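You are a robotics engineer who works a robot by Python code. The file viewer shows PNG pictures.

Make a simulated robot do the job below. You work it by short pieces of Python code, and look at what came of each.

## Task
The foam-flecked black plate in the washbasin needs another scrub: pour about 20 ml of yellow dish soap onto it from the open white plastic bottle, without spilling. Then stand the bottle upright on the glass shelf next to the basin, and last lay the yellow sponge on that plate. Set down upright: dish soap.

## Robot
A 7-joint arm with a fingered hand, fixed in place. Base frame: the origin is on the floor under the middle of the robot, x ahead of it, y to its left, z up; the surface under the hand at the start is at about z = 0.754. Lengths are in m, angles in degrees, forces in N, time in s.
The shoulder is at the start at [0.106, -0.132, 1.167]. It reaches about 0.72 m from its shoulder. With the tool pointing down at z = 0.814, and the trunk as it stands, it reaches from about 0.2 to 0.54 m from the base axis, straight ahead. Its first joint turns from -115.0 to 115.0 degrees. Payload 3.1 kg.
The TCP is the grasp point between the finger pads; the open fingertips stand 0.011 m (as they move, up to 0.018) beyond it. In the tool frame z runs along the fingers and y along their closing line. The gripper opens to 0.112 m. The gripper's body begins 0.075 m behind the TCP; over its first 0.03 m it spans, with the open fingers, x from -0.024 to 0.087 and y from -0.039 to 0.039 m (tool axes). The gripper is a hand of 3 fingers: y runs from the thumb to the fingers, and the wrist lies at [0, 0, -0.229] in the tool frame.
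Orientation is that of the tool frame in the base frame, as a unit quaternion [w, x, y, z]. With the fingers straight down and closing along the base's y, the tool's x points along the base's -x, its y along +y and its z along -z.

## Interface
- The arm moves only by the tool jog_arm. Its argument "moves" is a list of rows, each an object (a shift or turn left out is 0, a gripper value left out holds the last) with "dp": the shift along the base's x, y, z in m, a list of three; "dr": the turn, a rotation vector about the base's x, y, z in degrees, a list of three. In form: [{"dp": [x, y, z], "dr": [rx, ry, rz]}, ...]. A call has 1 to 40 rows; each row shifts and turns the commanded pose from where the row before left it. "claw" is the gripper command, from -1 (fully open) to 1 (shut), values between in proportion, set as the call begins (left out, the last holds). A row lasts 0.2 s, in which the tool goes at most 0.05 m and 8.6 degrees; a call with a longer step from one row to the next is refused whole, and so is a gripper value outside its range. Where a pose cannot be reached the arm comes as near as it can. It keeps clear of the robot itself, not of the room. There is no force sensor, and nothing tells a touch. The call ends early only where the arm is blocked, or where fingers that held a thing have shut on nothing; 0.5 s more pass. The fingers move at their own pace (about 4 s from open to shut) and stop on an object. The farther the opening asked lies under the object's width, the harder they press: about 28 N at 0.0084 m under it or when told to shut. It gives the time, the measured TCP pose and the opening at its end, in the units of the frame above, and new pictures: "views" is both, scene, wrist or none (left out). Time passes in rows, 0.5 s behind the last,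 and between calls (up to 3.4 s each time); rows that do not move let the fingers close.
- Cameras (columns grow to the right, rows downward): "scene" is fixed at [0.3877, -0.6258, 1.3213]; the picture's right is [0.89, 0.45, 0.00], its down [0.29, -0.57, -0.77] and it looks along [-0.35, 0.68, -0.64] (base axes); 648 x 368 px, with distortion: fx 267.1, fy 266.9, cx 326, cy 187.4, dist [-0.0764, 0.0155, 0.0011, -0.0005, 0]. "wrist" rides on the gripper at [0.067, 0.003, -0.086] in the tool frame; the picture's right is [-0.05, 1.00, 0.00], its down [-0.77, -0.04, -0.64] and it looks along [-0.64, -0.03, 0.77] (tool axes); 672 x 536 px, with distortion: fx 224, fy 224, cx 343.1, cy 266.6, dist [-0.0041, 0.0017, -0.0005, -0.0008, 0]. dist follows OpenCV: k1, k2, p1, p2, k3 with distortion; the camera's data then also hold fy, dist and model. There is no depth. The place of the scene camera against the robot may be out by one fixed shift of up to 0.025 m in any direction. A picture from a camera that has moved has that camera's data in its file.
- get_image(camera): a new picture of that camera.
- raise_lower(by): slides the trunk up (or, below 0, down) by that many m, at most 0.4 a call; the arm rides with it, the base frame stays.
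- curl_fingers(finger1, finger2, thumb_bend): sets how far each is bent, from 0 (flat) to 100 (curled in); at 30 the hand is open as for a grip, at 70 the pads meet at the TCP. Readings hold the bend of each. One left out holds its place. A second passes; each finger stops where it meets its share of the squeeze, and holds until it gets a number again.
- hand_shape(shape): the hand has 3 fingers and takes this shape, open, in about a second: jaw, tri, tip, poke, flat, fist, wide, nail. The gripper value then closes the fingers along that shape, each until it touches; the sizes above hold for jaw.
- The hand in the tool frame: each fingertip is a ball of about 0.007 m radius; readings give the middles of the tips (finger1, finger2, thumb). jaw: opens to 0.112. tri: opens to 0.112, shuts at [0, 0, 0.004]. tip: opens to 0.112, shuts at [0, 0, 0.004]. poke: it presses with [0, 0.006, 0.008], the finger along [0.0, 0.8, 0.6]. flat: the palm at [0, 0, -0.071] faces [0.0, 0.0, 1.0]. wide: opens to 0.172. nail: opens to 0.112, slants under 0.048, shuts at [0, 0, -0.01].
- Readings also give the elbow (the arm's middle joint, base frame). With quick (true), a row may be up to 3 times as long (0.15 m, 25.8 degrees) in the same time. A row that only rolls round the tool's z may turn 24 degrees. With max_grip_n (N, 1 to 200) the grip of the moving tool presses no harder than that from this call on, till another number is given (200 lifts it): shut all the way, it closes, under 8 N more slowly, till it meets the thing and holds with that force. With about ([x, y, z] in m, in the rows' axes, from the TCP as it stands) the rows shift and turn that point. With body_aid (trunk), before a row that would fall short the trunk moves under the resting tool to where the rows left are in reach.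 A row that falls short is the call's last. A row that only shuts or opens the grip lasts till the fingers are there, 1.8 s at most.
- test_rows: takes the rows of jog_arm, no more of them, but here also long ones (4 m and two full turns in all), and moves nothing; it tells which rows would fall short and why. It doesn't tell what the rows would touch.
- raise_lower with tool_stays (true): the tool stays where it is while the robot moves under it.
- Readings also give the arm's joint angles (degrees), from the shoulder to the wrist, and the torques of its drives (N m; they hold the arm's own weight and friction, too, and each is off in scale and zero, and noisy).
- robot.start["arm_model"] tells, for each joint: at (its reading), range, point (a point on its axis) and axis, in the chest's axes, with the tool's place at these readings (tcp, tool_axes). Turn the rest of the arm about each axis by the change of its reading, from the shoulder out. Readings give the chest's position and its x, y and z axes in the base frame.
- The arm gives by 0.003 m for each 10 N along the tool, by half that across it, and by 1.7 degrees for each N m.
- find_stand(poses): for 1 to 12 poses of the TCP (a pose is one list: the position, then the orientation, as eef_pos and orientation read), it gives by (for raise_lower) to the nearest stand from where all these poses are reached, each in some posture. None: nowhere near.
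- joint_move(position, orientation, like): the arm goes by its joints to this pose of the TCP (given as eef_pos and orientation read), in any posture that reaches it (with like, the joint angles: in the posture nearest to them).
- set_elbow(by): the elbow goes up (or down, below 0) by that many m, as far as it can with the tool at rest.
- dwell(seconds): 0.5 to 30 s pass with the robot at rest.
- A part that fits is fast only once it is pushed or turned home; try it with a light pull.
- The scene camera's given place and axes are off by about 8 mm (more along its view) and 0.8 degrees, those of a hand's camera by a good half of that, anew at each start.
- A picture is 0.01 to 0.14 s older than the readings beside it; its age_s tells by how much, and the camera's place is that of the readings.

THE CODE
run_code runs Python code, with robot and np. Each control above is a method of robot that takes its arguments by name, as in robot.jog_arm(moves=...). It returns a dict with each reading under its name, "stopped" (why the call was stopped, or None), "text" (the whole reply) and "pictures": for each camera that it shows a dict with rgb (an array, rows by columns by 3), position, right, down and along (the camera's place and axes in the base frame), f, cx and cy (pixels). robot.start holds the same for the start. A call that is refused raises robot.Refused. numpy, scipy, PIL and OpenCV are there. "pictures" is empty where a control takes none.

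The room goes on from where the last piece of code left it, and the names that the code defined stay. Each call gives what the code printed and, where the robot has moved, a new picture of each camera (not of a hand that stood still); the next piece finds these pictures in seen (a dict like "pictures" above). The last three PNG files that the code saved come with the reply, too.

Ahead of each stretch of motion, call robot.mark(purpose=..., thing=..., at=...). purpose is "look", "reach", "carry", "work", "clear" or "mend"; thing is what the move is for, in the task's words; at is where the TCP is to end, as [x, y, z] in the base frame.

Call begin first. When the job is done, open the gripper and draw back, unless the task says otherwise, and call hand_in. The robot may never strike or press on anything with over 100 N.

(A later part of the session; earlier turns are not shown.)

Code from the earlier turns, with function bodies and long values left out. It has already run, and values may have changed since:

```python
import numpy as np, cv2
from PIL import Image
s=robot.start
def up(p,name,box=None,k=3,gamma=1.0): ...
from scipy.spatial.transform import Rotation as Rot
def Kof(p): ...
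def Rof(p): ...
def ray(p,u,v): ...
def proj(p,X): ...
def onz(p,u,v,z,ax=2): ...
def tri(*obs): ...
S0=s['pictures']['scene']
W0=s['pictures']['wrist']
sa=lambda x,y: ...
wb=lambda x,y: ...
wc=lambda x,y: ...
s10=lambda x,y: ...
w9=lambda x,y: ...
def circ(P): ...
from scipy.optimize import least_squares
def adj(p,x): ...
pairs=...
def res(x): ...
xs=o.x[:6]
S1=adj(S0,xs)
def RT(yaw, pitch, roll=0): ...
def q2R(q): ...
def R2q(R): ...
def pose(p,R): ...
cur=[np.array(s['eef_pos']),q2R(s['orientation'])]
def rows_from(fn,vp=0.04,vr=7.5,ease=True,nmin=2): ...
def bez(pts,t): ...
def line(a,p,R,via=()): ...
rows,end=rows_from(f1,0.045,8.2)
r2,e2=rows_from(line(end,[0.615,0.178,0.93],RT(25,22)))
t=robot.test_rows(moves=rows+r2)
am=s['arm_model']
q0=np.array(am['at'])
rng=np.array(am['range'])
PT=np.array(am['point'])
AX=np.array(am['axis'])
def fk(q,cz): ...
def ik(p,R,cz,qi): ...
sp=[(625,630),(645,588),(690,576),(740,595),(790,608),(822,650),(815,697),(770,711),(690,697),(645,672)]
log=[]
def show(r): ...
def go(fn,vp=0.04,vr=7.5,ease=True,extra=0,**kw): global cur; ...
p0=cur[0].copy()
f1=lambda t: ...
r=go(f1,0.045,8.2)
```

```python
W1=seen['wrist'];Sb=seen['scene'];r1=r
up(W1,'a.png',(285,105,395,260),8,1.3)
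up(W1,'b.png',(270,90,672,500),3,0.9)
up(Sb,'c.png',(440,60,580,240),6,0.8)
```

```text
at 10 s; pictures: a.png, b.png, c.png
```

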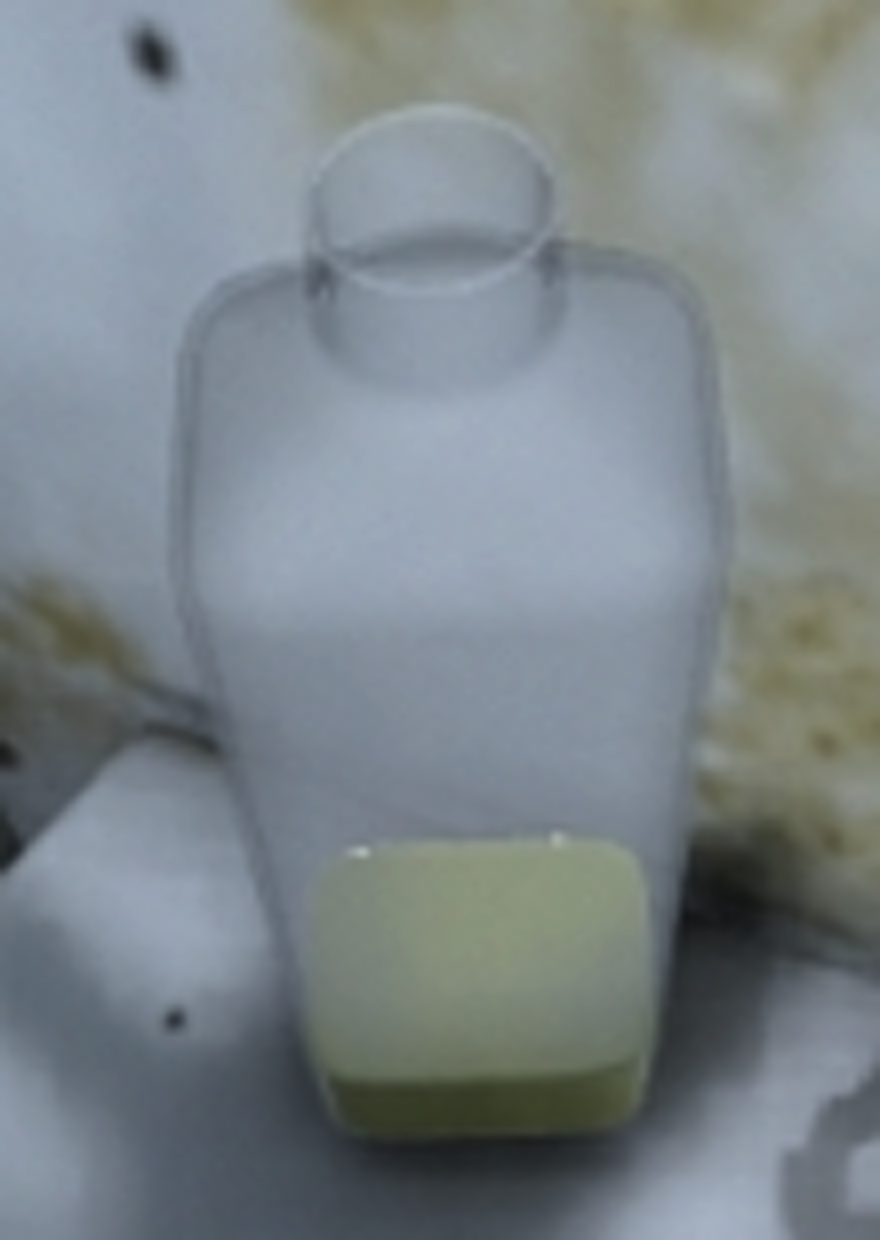

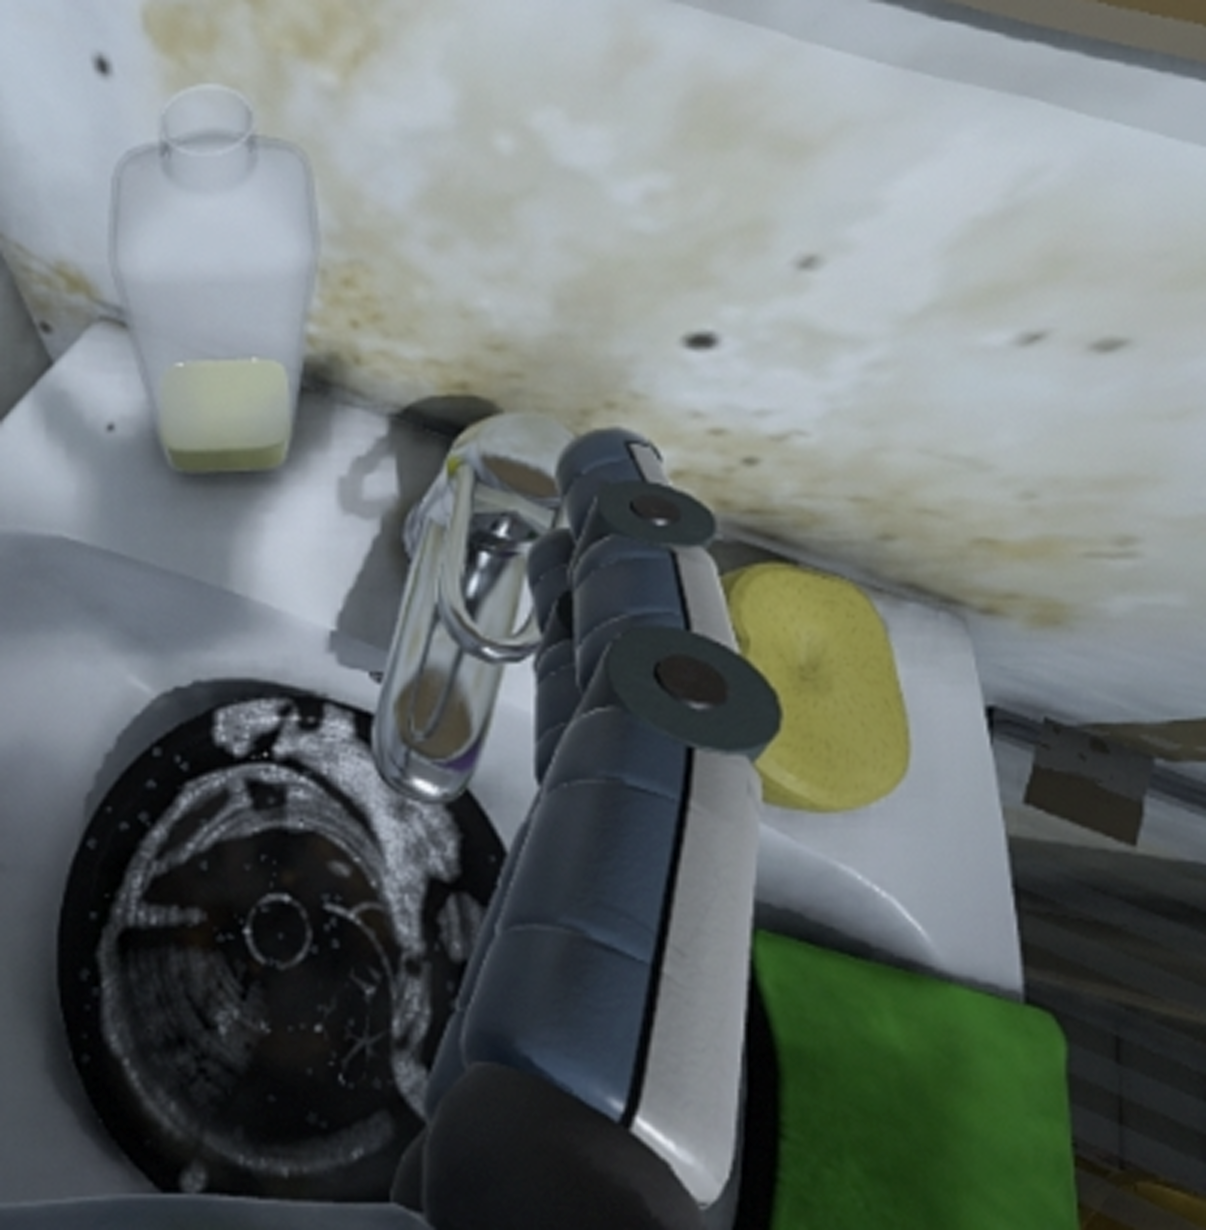

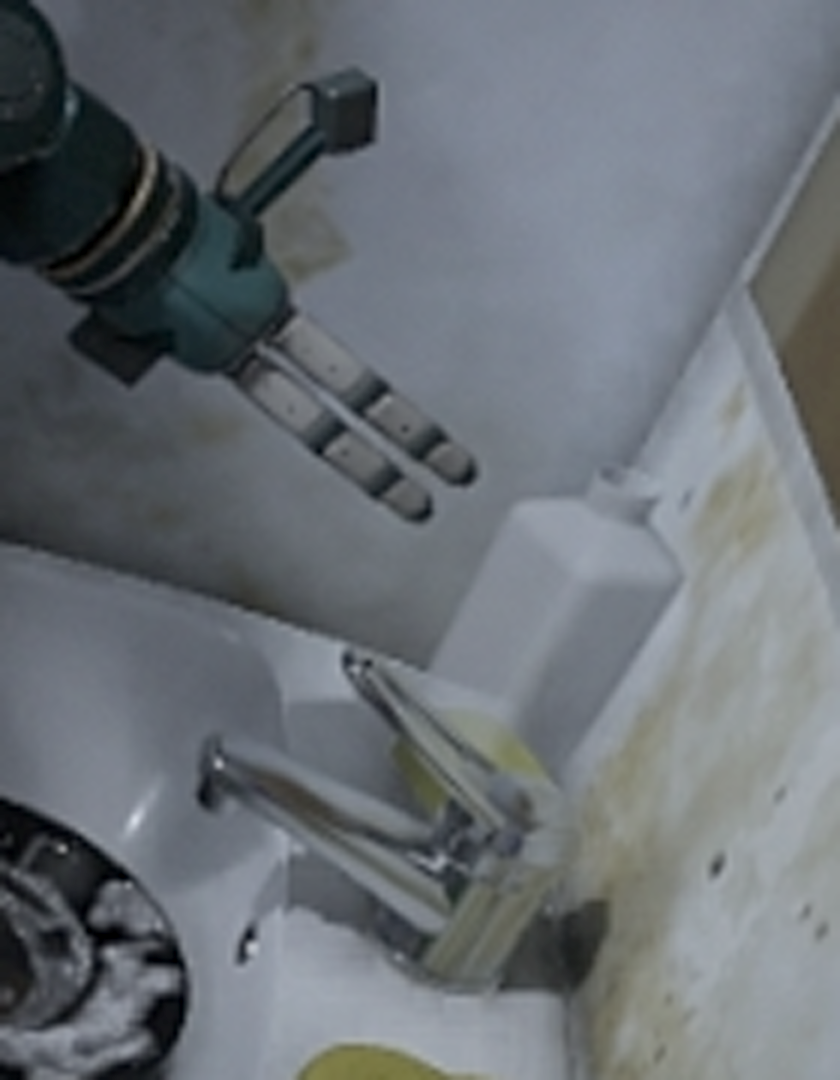

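```python
def crop(p,x0,y0,k): return lambda x,y:(p,x0+(x+.5)/k-.5,y0+(y+.5)/k-.5)
a8=crop(W1,285,105,8);b3=crop(W1,270,90,3);c6=crop(S0,440,60,6)
def adjw(p,x):
    R=Rof(p).T; return adj(p,np.r_[R@x[:3],R@x[3:6]])
def isS(p): return p['f']>250
def cal(p,x=None):
    x=XC if x is None else x
    return adj(p,x[:6]) if isS(p) else adjw(p,x[6:12])
tracks={n:[a,b] for n,a,b in pairs if n not in('bs1','bs2','neck','lip','spout','lever tip')}
tracks['dot2'].append(a8(152,55));tracks['wall dot'].append(b3(701,341))
tracks['deck dot']=[w9(641,398),a8(175,1020)]
tracks['ring']=[wb(826,497),b3(279,931)]
tracks['tape']+= [b3(1025,803)]
tracks['tape2']=[wc(824,938),b3(1137,845)]
tracks['dot3']=[wb(787,1252),b3(808,263),c6(779,795)]
tracks['dot4']=[b3(1107,345),c6(821,930)]
tracks['blob']=[wb(742,594),b3(340,869)]
tracks['blob2']=[wb(1000,180),b3(193,1180)]
def tipw(r,i): return np.array(r['eef_pos'])+q2R(r['orientation']).apply(r['fingertips'][i])
known=[(tipw(s,2),(S0,437.5,217),2),(tipw(s,0),(S0,445,151.5),2),(tipw(r1,0),c6(458,466),1),(tipw(r1,1),c6(414,503),1)]
def BA():
    names=list(tracks)
    def res(x):
        r=[];C={}
        def c(p):
            if id(p) not in C:C[id(p)]=cal(p,x)
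            return C[id(p)]
        for i,n in enumerate(names):
            X=x[12+3*i:15+3*i]
            for p,u,v in tracks[n]: r+=list((proj(c(p),X)[0]-[u,v])/0.7)
        for X,(p,u,v),sg in known: r+=list((proj(c(p),X)[0]-[u,v])/sg)
        r+=list(x[:3]/0.02)+list(x[3:6]/0.6)+list(x[6:9]/0.003)+list(x[9:12]/0.35)
        return np.array(r)
    x0=np.r_[xs,np.zeros(6),np.concatenate([tri(*tracks[n])[0] for n in names])]
    o=least_squares(res,x0,loss='soft_l1',x_scale='jac');print(o.cost,o.x[:12].round(4))
    for i,n in enumerate(names):print(n,o.x[12+3*i:15+3*i].round(4))
    return o.x[:12]
XC=BA()
C=lambda o:(cal(o[0]),o[1],o[2])
print('mouth',tri(C(a8(435,198)),C(c6(628,486))))
print('lever',tri(C(b3(497,657)),C(c6(350,657)),C(w9(612,452))))
print('spout',tri(C(b3(425,790)),C(c6(208,755))))
print('liq',tri(C(a8(482,958)),C(w9(410,545))))
```

```text
5.3083291951804075 [-1.220e-02  3.260e-02  1.000e-04 -4.259e-01  2.206e-01  3.332e-01
  8.000e-04 -4.400e-03  1.100e-03  2.545e-01  3.650e-02 -2.149e-01]
overflow [0.5276 0.0555 0.7822]
cloth hem out [ 0.3727 -0.2133  0.6997]
mirror corner [ 0.6483 -0.1988  1.0281]
wall dot [0.6511 0.0122 0.9236]
window corner [ 0.6498 -0.2505  0.8774]
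shelf corner1 [ 0.2967 -0.2686  0.7605]
shelf corner2 [ 0.3356 -0.2416  0.756 ]
shelf corner3 [ 0.6385 -0.2377  0.7429]
tape [ 0.6013 -0.2557  0.7541]
dot2 [0.6519 0.2421 0.9625]
deck dot [0.5859 0.2359 0.8158]
ring [0.3936 0.0565 0.72  ]
tape2 [ 0.6014 -0.3024  0.7551]
dot3 [0.651  0.0063 0.9638]
dot4 [ 0.6507 -0.0699  0.9644]
blob [0.4345 0.0371 0.7178]
blob2 [0.288  0.0566 0.7369]
mouth (array([0.6097, 0.1801, 0.9889]), [0.0008, 0.0008])
lever (array([0.5091, 0.0537, 0.948 ]), [0.0015, 0.0029, 0.0025])
spout (array([0.4754, 0.0462, 0.8859]), [0.0005, 0.0005])
liq (array([0.6095, 0.1793, 0.8387]), [0.0003, 0.0003])
at 10 s; pictures: none, as the robot has not moved
```

```python
B0=np.array([0.6096,0.1798,0]);Y=Rot.from_euler('z',25,degrees=True)
def loc(o,z): return Y.inv().apply(onz(*C(o),z)-B0).round(4)[:2]
print('mouth',[loc(a8(*q),0.989) for q in [(435,104),(435,292),(312,205),(558,192)]])
print('liq',[loc(a8(*q),0.8387) for q in [(400,843),(560,839),(308,950),(652,940),(400,1080),(560,1076),(308,1010),(655,1000)]])
print('bottom',[loc(a8(*q),0.821) for q in [(390,1137),(570,1135)]])
for z in (0.955,0.96):print('sh',[loc(a8(*q),z) for q in [(168,540),(735,520),(178,370),(720,350)]])
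def rsq(h,rc,n=8):
    P=[]
    for k,(sx,sy) in enumerate([(1,1),(-1,1),(-1,-1),(1,-1)]):
        for a in np.linspace(0,90,n)+90*k:P.append([sx*(h-rc)+rc*np.cos(np.radians(a)),sy*(h-rc)+rc*np.sin(np.radians(a))])
    return np.array(P)
def overlay(p,curves,name,box,k,gamma=1.0):
    im=p['rgb'][box[1]:box[3],box[0]:box[2]];im=cv2.resize(im,None,fx=k,fy=k,interpolation=cv2.INTER_CUBIC);im=(255*(im/255.)**gamma).astype(np.uint8)
    for cv in curves:
        uv=(proj(cal(p),cv)-box[:2]+.5)*k-.5;cv2.polylines(im,[uv.round().astype(np.int32)],True,(255,0,0),1)
    Image.fromarray(im).save(name)
def ring(h,rc,z): P=rsq(h,rc);return np.c_[P,np.full(len(P),z)]
cv=[Y.apply(ring(*a))+B0 for a in [(0.0115,0.0115,0.989),(0.0125,0.0125,0.976),(0.029,0.008,0.957),(0.029,0.008,0.82),(0.026,0.008,0.8387)]]
overlay(W1,cv,'a.png',(285,105,395,260),8,1.3);overlay(W0,cv,'b.png',(542,190,672,330),8);overlay(Sb,cv,'c.png',(470,130,570,240),9)
```

```text
mouth [array([ 0.0157, -0.0001]), array([-0.0123,  0.0003]), array([0.0012, 0.0133]), array([ 0.0014, -0.013 ])]
liq [array([0.0258, 0.0144]), array([ 0.0254, -0.0159]), array([0.003 , 0.0317]), array([ 0.0026, -0.0321]), array([-0.0247,  0.0147]), array([-0.0249, -0.0141]), array([-0.0097,  0.0315]), array([-0.0101, -0.0319])]
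bottom [array([-0.0274,  0.0179]), array([-0.0281, -0.0161])]
sh [array([-0.0109,  0.0348]), array([-0.0113, -0.0344]), array([0.0169, 0.0346]), array([ 0.0163, -0.0345])]
sh [array([-0.0157,  0.0336]), array([-0.0161, -0.0335]), array([0.0112, 0.0335]), array([ 0.0107, -0.0336])]
at 10 s; pictures: a.png, b.png, c.png
```

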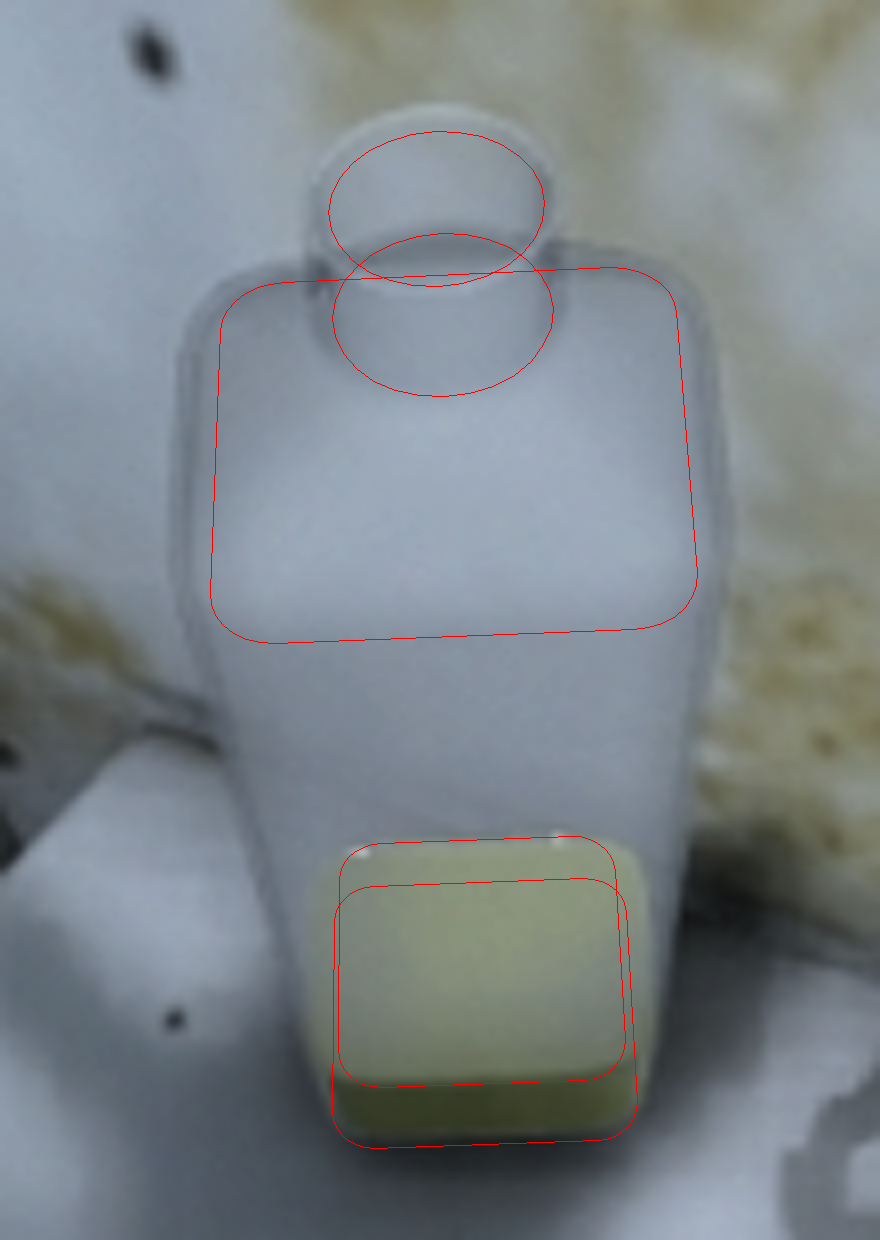

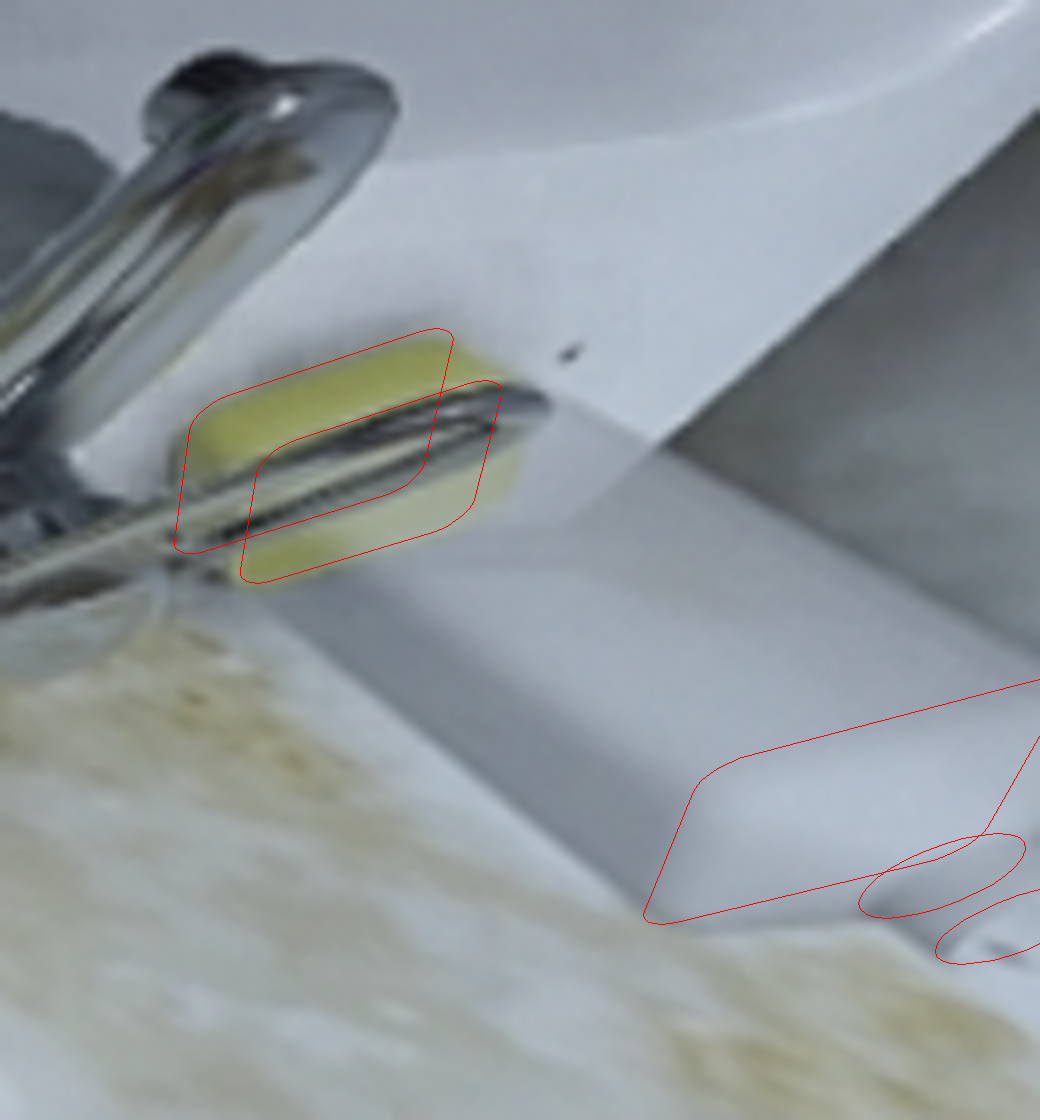

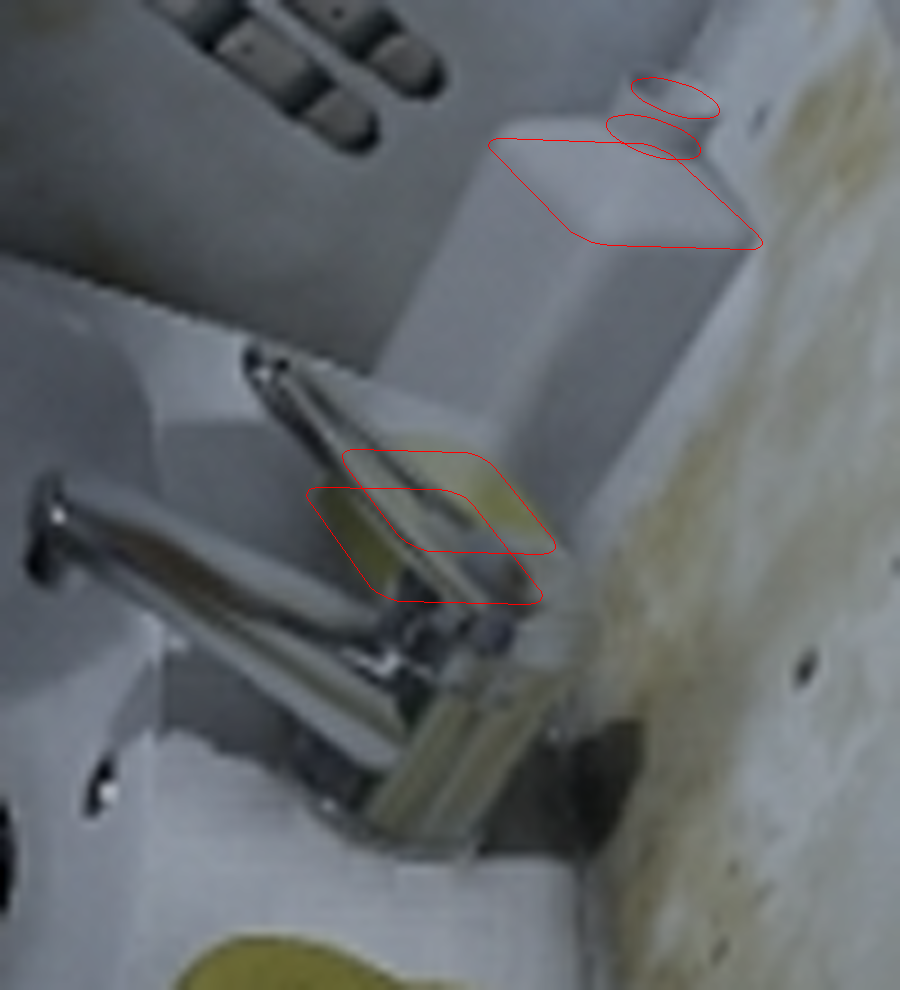

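```python
YAW=24.6;PIT=25
u=np.array([np.cos(np.radians(YAW)),np.sin(np.radians(YAW)),0])
G=B0+[0,0,0.925]-0.007*u
def longrows(wps):
    rows=[];a=cur
    for p,R in wps:
        p=np.array(p,float);rows.append({'dp':[float(v) for v in p-a[0]],'dr':[float(v) for v in np.degrees((R*a[1].inv()).as_rotvec())]});a=[p,R]
    return rows
wps=[(G-0.06*u+[0,0,0.028],RT(YAW,PIT)),(G,RT(YAW,PIT)),(G+[0,0,0.04]-0.02*u,RT(YAW,PIT)),([0.47,0.14,0.98],RT(YAW,PIT+15)),([0.38,0.07,0.93],RT(28,PIT+60)),([0.355,0.025,0.865],RT(30,PIT+97)),([0.355,0.025,0.87],RT(30,PIT+110)),([0.36,0.0,0.95],RT(20,PIT+45)),([0.42,-0.15,0.99],RT(5,PIT+10)),([0.50,-0.34,0.96],RT(-10,PIT)),([0.50,-0.34,0.86],RT(-10,PIT))]
print(robot.test_rows(moves=longrows(wps))['text'])
# basin front rim
rw=[(325,430),(370,330),(470,205),(600,90),(740,5)];rs=[(280,712),(200,640),(170,570),(162,500),(185,385),(250,290)]
for z in (0.79,0.81,0.83):print(z,[onz(*C(wb(*q)),z).round(3)[:2].tolist() for q in rw],[onz(*C(sa(*q)),z).round(3)[:2].tolist() for q in rs])
```

```text
every row is in reach
fingertips at the last pose, as now bent (base frame): [[0.497, -0.401, 0.868], [0.489, -0.4, 0.849], [0.514, -0.277, 0.859]]
0.79 [[0.353, -0.206], [0.323, -0.194], [0.29, -0.166], [0.264, -0.13], [0.247, -0.093]] [[0.364, -0.212], [0.307, -0.184], [0.271, -0.14], [0.245, -0.083], [0.218, 0.042], [0.226, 0.192]]
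0.81 [[0.351, -0.211], [0.323, -0.2], [0.291, -0.173], [0.267, -0.139], [0.251, -0.103]] [[0.365, -0.226], [0.309, -0.199], [0.275, -0.157], [0.25, -0.102], [0.224, 0.018], [0.232, 0.162]]
0.83 [[0.35, -0.216], [0.322, -0.206], [0.293, -0.18], [0.269, -0.148], [0.254, -0.114]] [[0.365, -0.241], [0.312, -0.215], [0.279, -0.174], [0.255, -0.121], [0.23, -0.006], [0.237, 0.133]]
at 10 s; pictures: scene, wrist
```

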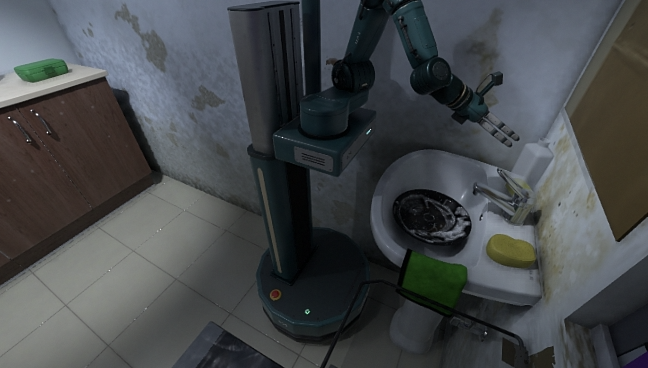

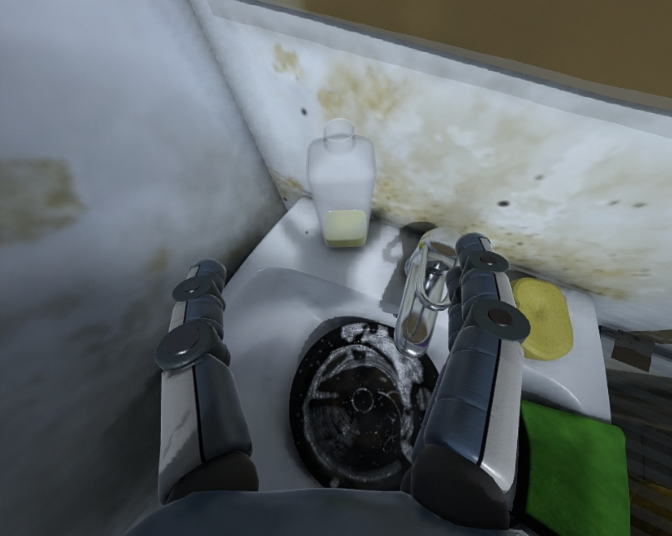

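```python
robot.mark(purpose='reach',thing='dish soap bottle',at=[float(v) for v in G])
r=go(line(cur,G-0.055*u+[0,0,0.016],RT(YAW,PIT)),0.03,claw=-0.57);r2_=r;print(r['fingertips'])
```

```text
{'stopped': None, 'clock': 12.0, 'eef_pos': [0.5523, 0.1543, 0.9384], 'gripper_width': 0.0819, 'joint angles': [-82.9, 97.1, 40.5, 117.0, 130.7, 48.5, -71.2], 'joint torques': [-0.88, 0.33, -8.58, -2.19, 0.14, 0.66, 0.02], 'chest position': [0.0011, 0.003, 1.0764]}
err [-0.0009  0.0003 -0.0026] [-0.12  0.23  0.01]
[[0.009, 0.0503, 0.0033], [-0.0102, 0.0499, 0.0037], [0.0, -0.0497, 0.004]]
at 12 s; pictures: scene, wrist
```

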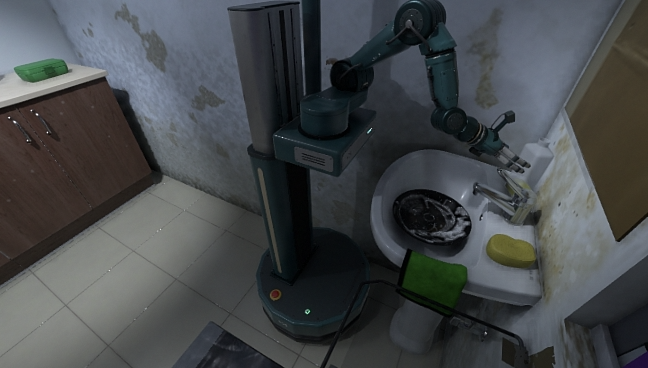

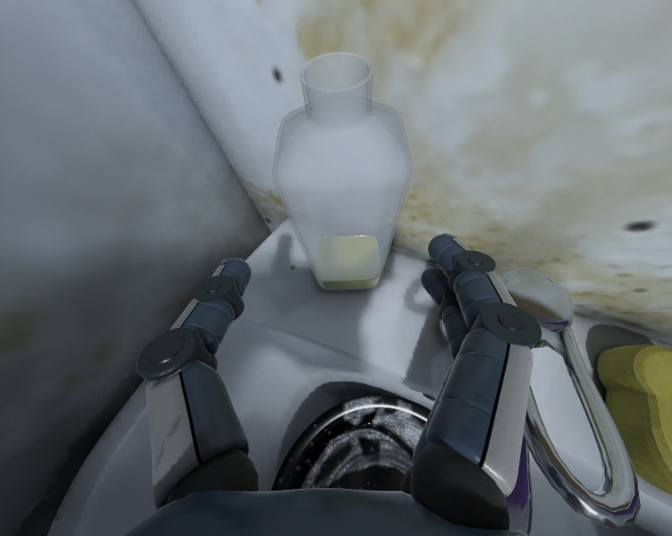

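```python
def avg(cam,n=6):
    ps=[robot.get_image(camera=cam)['pictures'][cam] for _ in range(n)]
    p=dict(ps[-1]);p['rgb']=np.mean([q['rgb'] for q in ps],0).round().astype(np.uint8);return p
W2=avg('wrist');print(W2['position'],seen['wrist']['position'])
def blob(p,u,v,h=6):
    g=p['rgb'][int(v)-h:int(v)+h+1,int(u)-h:int(u)+h+1].astype(float).mean(2);bg=np.percentile(g,80);w=np.clip(bg-g-0.3*(bg-g.min()),0,None);yy,xx=np.mgrid[-h:h+1,-h:h+1];return (p,int(u)+(w*xx).sum()/w.sum(),int(v)+(w*yy).sum()/w.sum())
tracks['dot2'].append(blob(W2,277,74,12));tracks['wall dot'].append(blob(W2,639,226,18));tracks['deck dot'].append(blob(W2,292,267,4))
XC=BA()
print([proj(cal(W2),tipw(r2_,i)) for i in range(3)])
def rrect(a,b,rc,z,n=8):
    P=[]
    for k,(sx,sy) in enumerate([(1,1),(-1,1),(-1,-1),(1,-1)]):
        for t in np.radians(np.linspace(0,90,n)+90*k):P.append([sx*(a-rc)+rc*np.cos(t),sy*(b-rc)+rc*np.sin(t),z])
    return np.array(P)
Y=Rot.from_euler('z',YAW,degrees=True)
cv=[Y.apply(rrect(*a))+B0 for a in [(0.0133,0.0133,0.0133,0.990),(0.014,0.014,0.014,0.976),(0.027,0.034,0.011,0.957),(0.027,0.034,0.011,0.818),(0.0253,0.032,0.009,0.8387)]]
overlay(W2,cv,'a.png',(260,40,425,300),5,1.3)
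up(W2,'b.png',(300,220,400,300),10,1.2)
up(W2,'c.png',(260,40,425,220),6,2.0)
```

```text
[0.5083 0.131  1.0365] [0.5083 0.131  1.0365]
8.585666956265644 [-0.0123  0.0354 -0.0026 -0.3494  0.1148  0.3232  0.0024 -0.0064  0.0027
  0.0421  0.0533 -0.0839]
overflow [0.5275 0.0542 0.7849]
cloth hem out [ 0.3739 -0.2118  0.701 ]
mirror corner [ 0.6473 -0.198   1.028 ]
wall dot [0.6495 0.0113 0.9255]
window corner [ 0.6489 -0.2492  0.8783]
shelf corner1 [ 0.2982 -0.2666  0.7608]
shelf corner2 [ 0.3369 -0.2398  0.7567]
shelf corner3 [ 0.6379 -0.2364  0.7449]
tape [ 0.601  -0.2542  0.7557]
dot2 [0.6499 0.2376 0.9644]
deck dot [0.5847 0.2317 0.8194]
ring [0.3952 0.0561 0.7219]
tape2 [ 0.601  -0.3007  0.7568]
dot3 [0.6505 0.0065 0.9642]
dot4 [ 0.6503 -0.069   0.9648]
blob [0.4358 0.0368 0.7199]
blob2 [0.2902 0.0563 0.7384]
[array([[446.64861687, 250.57594885]]), array([[436.33427118, 280.6218999 ]]), array([[239.0132211 , 271.97327712]])]
at 12 s; pictures: a.png, b.png, c.png
```

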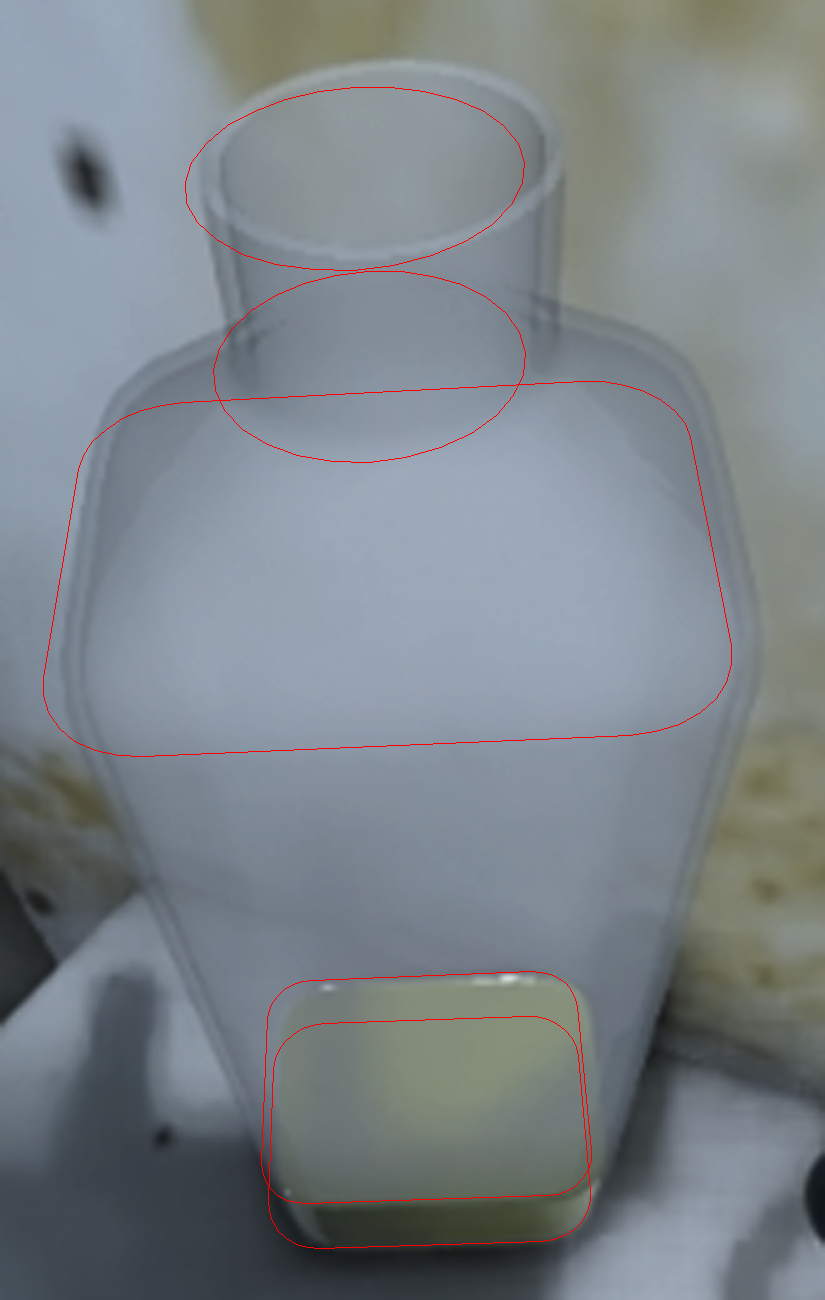

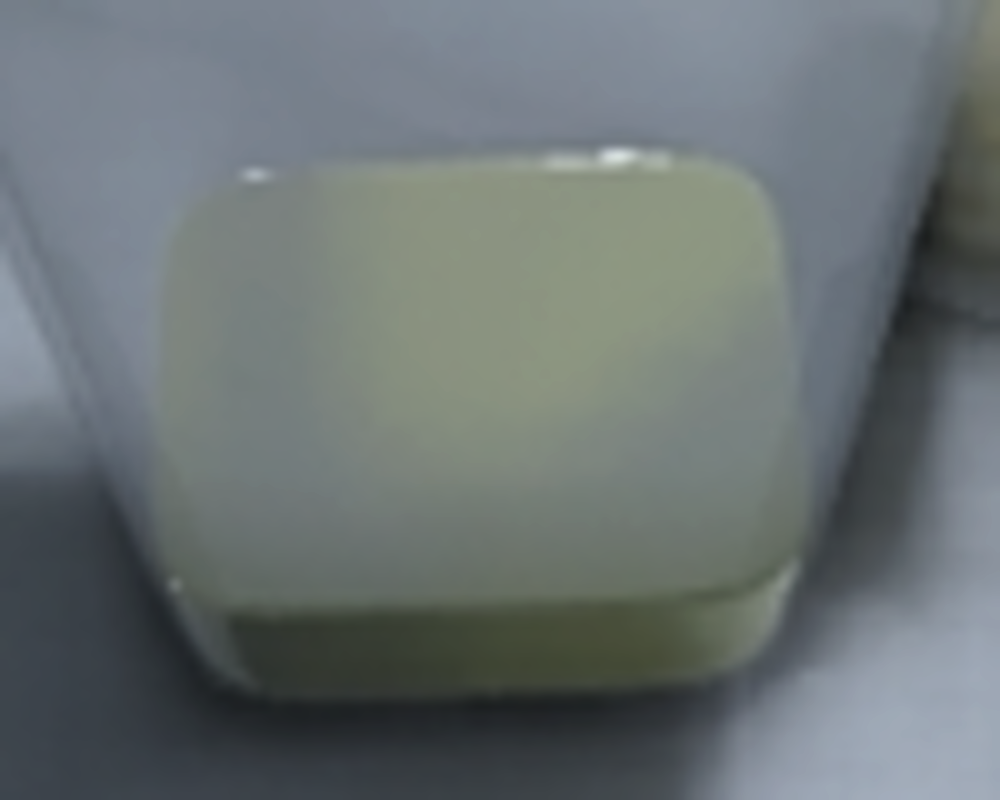

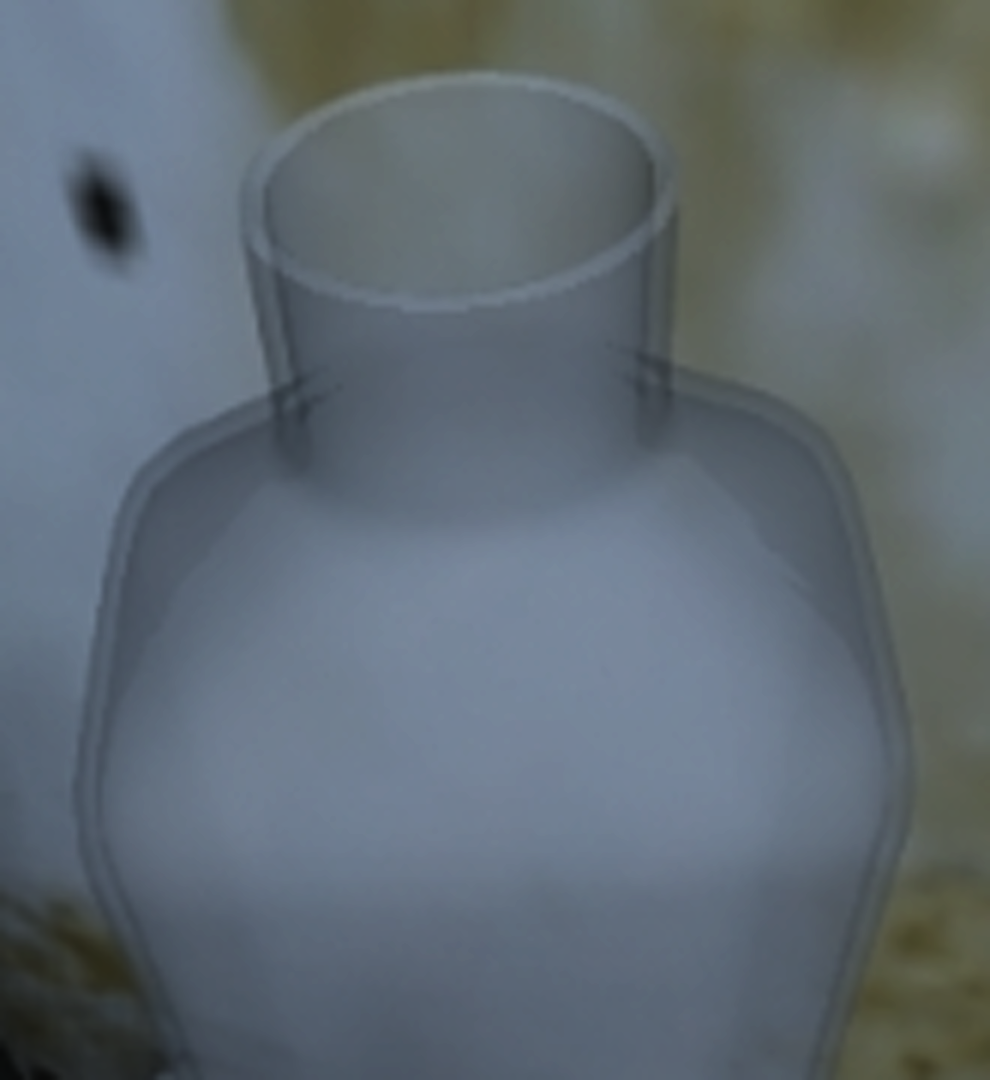

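```python
known+=[(tipw(r2_,0),(W2,443,249),1),(tipw(r2_,1),(W2,433,279),1),(tipw(r2_,2),(W2,235.5,272),1)]
XC=BA()
d6=crop(W2,260,40,6);d10=crop(W2,300,220,10)
mo=[d6(*q) for q in [(480,71),(380,85),(285,132),(241,205),(275,272),(430,310),(560,288),(650,236),(680,175),(640,110),(560,79)]]+[a8(*q) for q in [(440,100),(340,145),(307,210),(430,297),(530,255),(561,195),(520,122)]]
def rr(x): return [np.linalg.norm(onz(*C(o),x[2])[:2]-x[:2])-x[3] for o in mo]+list(0.002*(proj(cal(S0),x[:3])[0]-c6(628,486)[1:]))
o=least_squares(rr,[0.61,0.18,0.99,0.014]);print(o.x.round(4),o.fun.std());M0=o.x[:3].copy()
print('inner r',[np.linalg.norm(onz(*C(d6(*q)),M0[2])-M0).round(4) for q in [(265,208),(655,175)]])
print('liq',tri(C(a8(482,958)),C(w9(410,545)),C(d10(482,378))))
up(W2,'a.png',(200,220,500,330),4)
```

```text
9.993969741095313 [-0.0125  0.0368 -0.0031 -0.3814  0.0935  0.2864  0.0045 -0.0058  0.0028
  0.0995 -0.1229 -0.0673]
overflow [0.5276 0.0535 0.7856]
cloth hem out [ 0.3742 -0.2108  0.7006]
mirror corner [ 0.647  -0.1974  1.028 ]
wall dot [0.649  0.0106 0.9256]
window corner [ 0.6487 -0.2488  0.8785]
shelf corner1 [ 0.2983 -0.2654  0.7599]
shelf corner2 [ 0.3371 -0.2386  0.7559]
shelf corner3 [ 0.6376 -0.2362  0.7455]
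tape [ 0.601  -0.2537  0.7557]
dot2 [0.6499 0.2358 0.9644]
deck dot [0.5849 0.2303 0.8196]
ring [0.3957 0.0555 0.7233]
tape2 [ 0.6012 -0.3002  0.7564]
dot3 [0.6498 0.0056 0.9646]
dot4 [ 0.6497 -0.0694  0.9649]
blob [0.4362 0.0362 0.7211]
blob2 [0.2912 0.0556 0.7401]
[0.608  0.1748 0.9923 0.0137] 0.0006159335896657585
inner r [np.float64(0.0119), np.float64(0.0125)]
liq (array([0.6083, 0.1746, 0.8425]), [0.0011, 0.0003, 0.001])
at 12 s; pictures: a.png
```

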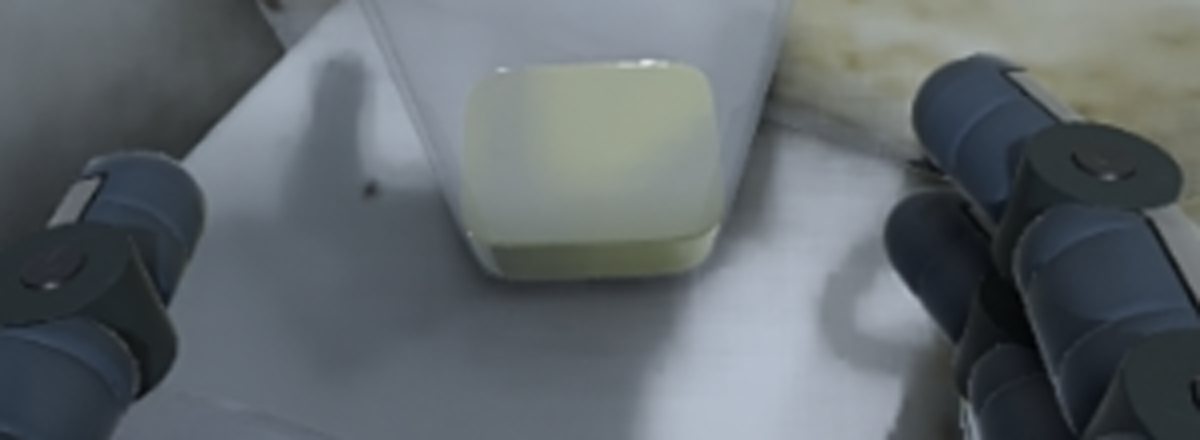

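```python
B0=np.array([0.6081,0.1750,0]);G=B0+[0,0,0.927]-0.004*u
robot.mark(purpose='reach',thing='dish soap bottle',at=[float(v) for v in G])
r=go(line(cur,G,RT(YAW,PIT),via=[G-0.04*u+[0,0,0.008]]),0.018)
W3=robot.get_image(camera='wrist')['pictures']['wrist'];r3=r
up(W3,'a.png',None,2)
r=robot.jog_arm(moves=[{'dp':[0,0,0]}],claw=1,max_grip_n=22);show(r);print(r['fingertips'],r['bend'])
```

```text
{'stopped': None, 'clock': 13.6, 'eef_pos': [0.6045, 0.1746, 0.9279], 'gripper_width': 0.0861, 'joint angles': [-78.0, 86.9, 47.1, 105.2, 133.2, 43.4, -67.9], 'joint torques': [-0.12, -0.25, -8.86, -3.0, 0.16, 0.64, 0.06], 'chest position': [0.0014, 0.0025, 1.0767]}
err [0.     0.0013 0.0009] [-0.12  0.23  0.01]
{'stopped': None, 'clock': 16.1, 'eef_pos': [0.6044, 0.1746, 0.9279], 'gripper_width': 0.0574, 'joint angles': [-78.1, 87.0, 47.1, 105.3, 133.3, 43.4, -68.0], 'joint torques': [-0.82, 0.27, -9.31, -2.6, 0.21, 0.78, 0.0], 'chest position': [0.0015, 0.0025, 1.0767]}
err [-0.0001  0.0013  0.0009] [-0.12  0.23  0.01]
[[0.0097, 0.034, 0.0045], [-0.0097, 0.0343, 0.0037], [0.0009, -0.0394, 0.0034]] [51.0, 50.0, 49.0]
at 16 s; pictures: scene, wrist, a.png
```

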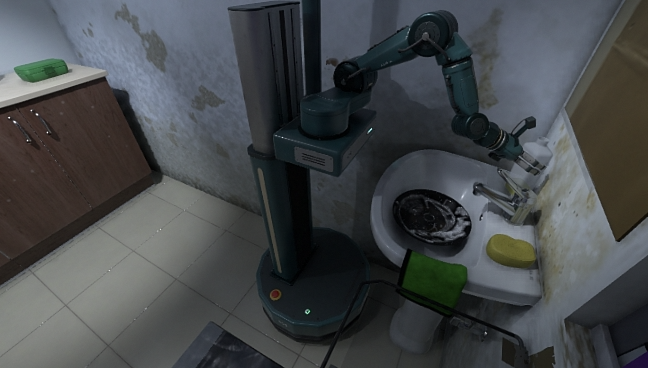

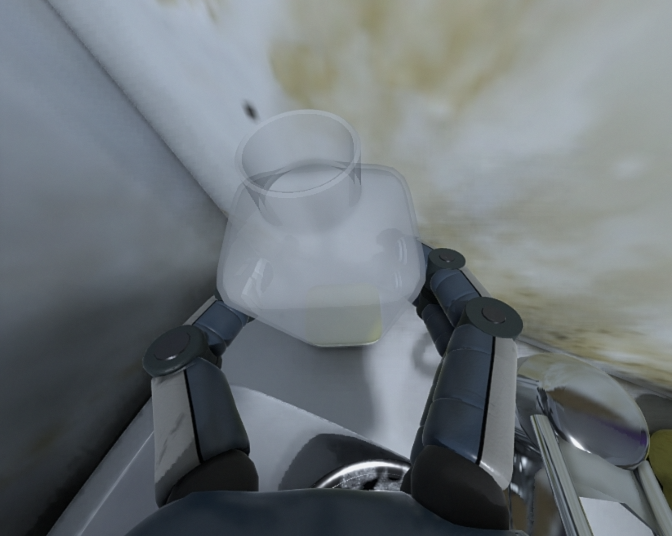

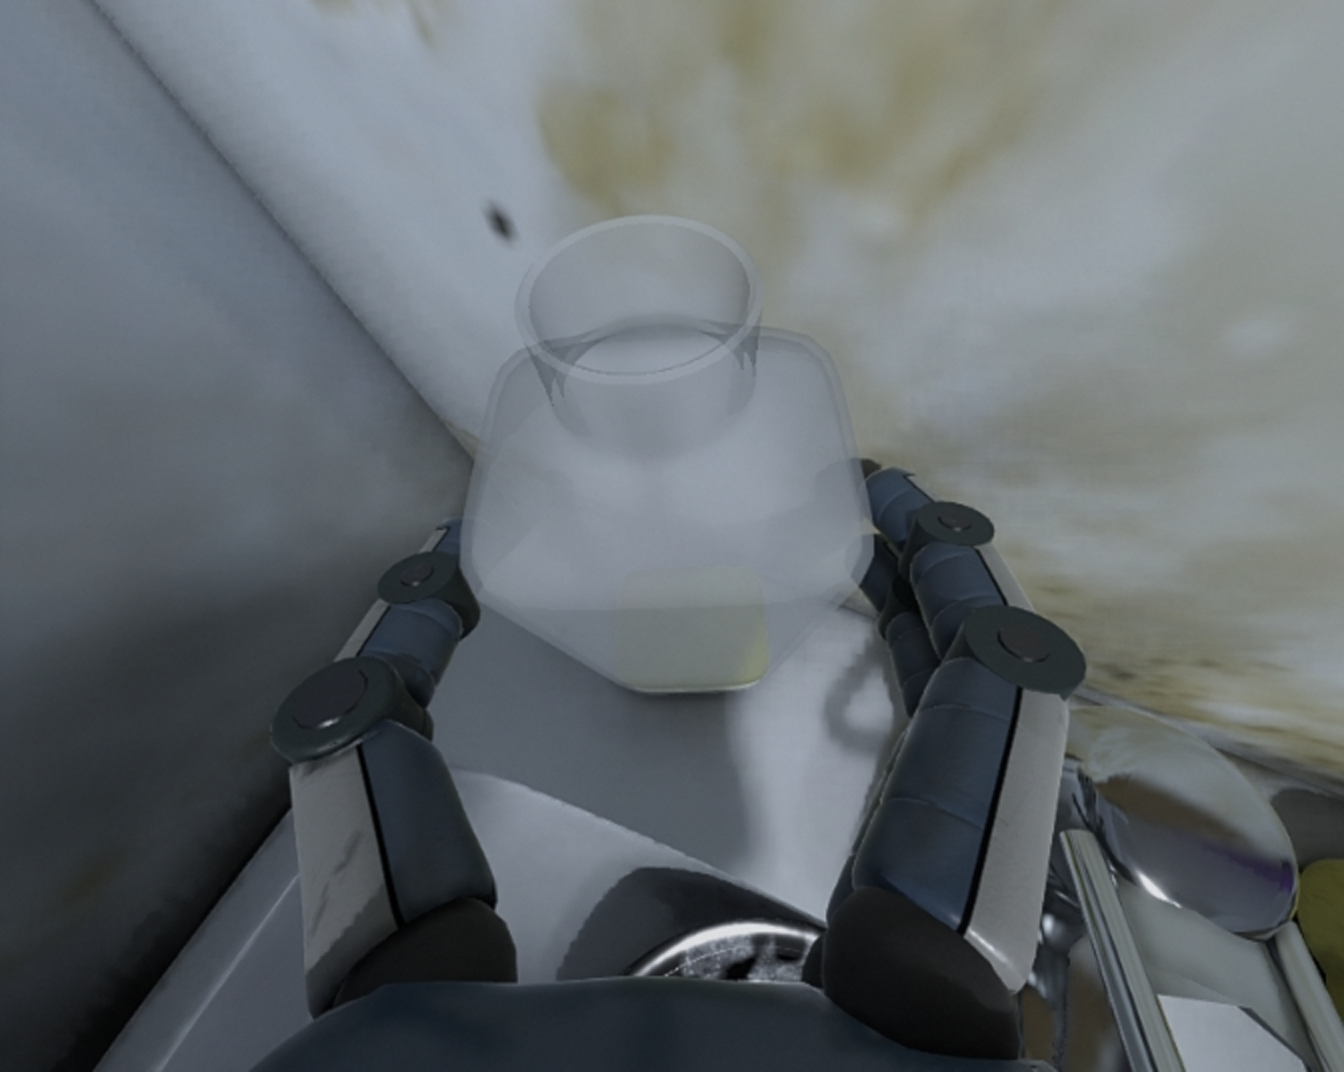

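```python
W4=avg('wrist');r4=robot.get_image(camera='scene');print(r4['text'])
def yel(p,name,box,k,lo=-25,hi=25,curves=(),cam=None):
    im=p['rgb'][box[1]:box[3],box[0]:box[2]].astype(float);y=(im[...,0]+im[...,1])/2-im[...,2]
    y=cv2.resize(np.clip((y-lo)/(hi-lo),0,1)*255,None,fx=k,fy=k,interpolation=cv2.INTER_CUBIC).clip(0,255).astype(np.uint8)
    y=np.dstack([y]*3).copy()
    for c in curves:
        uv=(proj(cal(p),c)-box[:2]+.5)*k-.5;cv2.polylines(y,[uv.round().astype(np.int32)],True,(255,0,0),1)
    Image.fromarray(y).save(name)
up(W3,'a.png',(215,90,455,360),5,1.3)
yel(W4,'b.png',(290,270,400,360),9,-20,10)
up(r4['pictures']['scene'],'c.png',(460,100,580,240),7,0.8)
```

```text
taken
at 16 s; pictures: a.png, b.png, c.png
```

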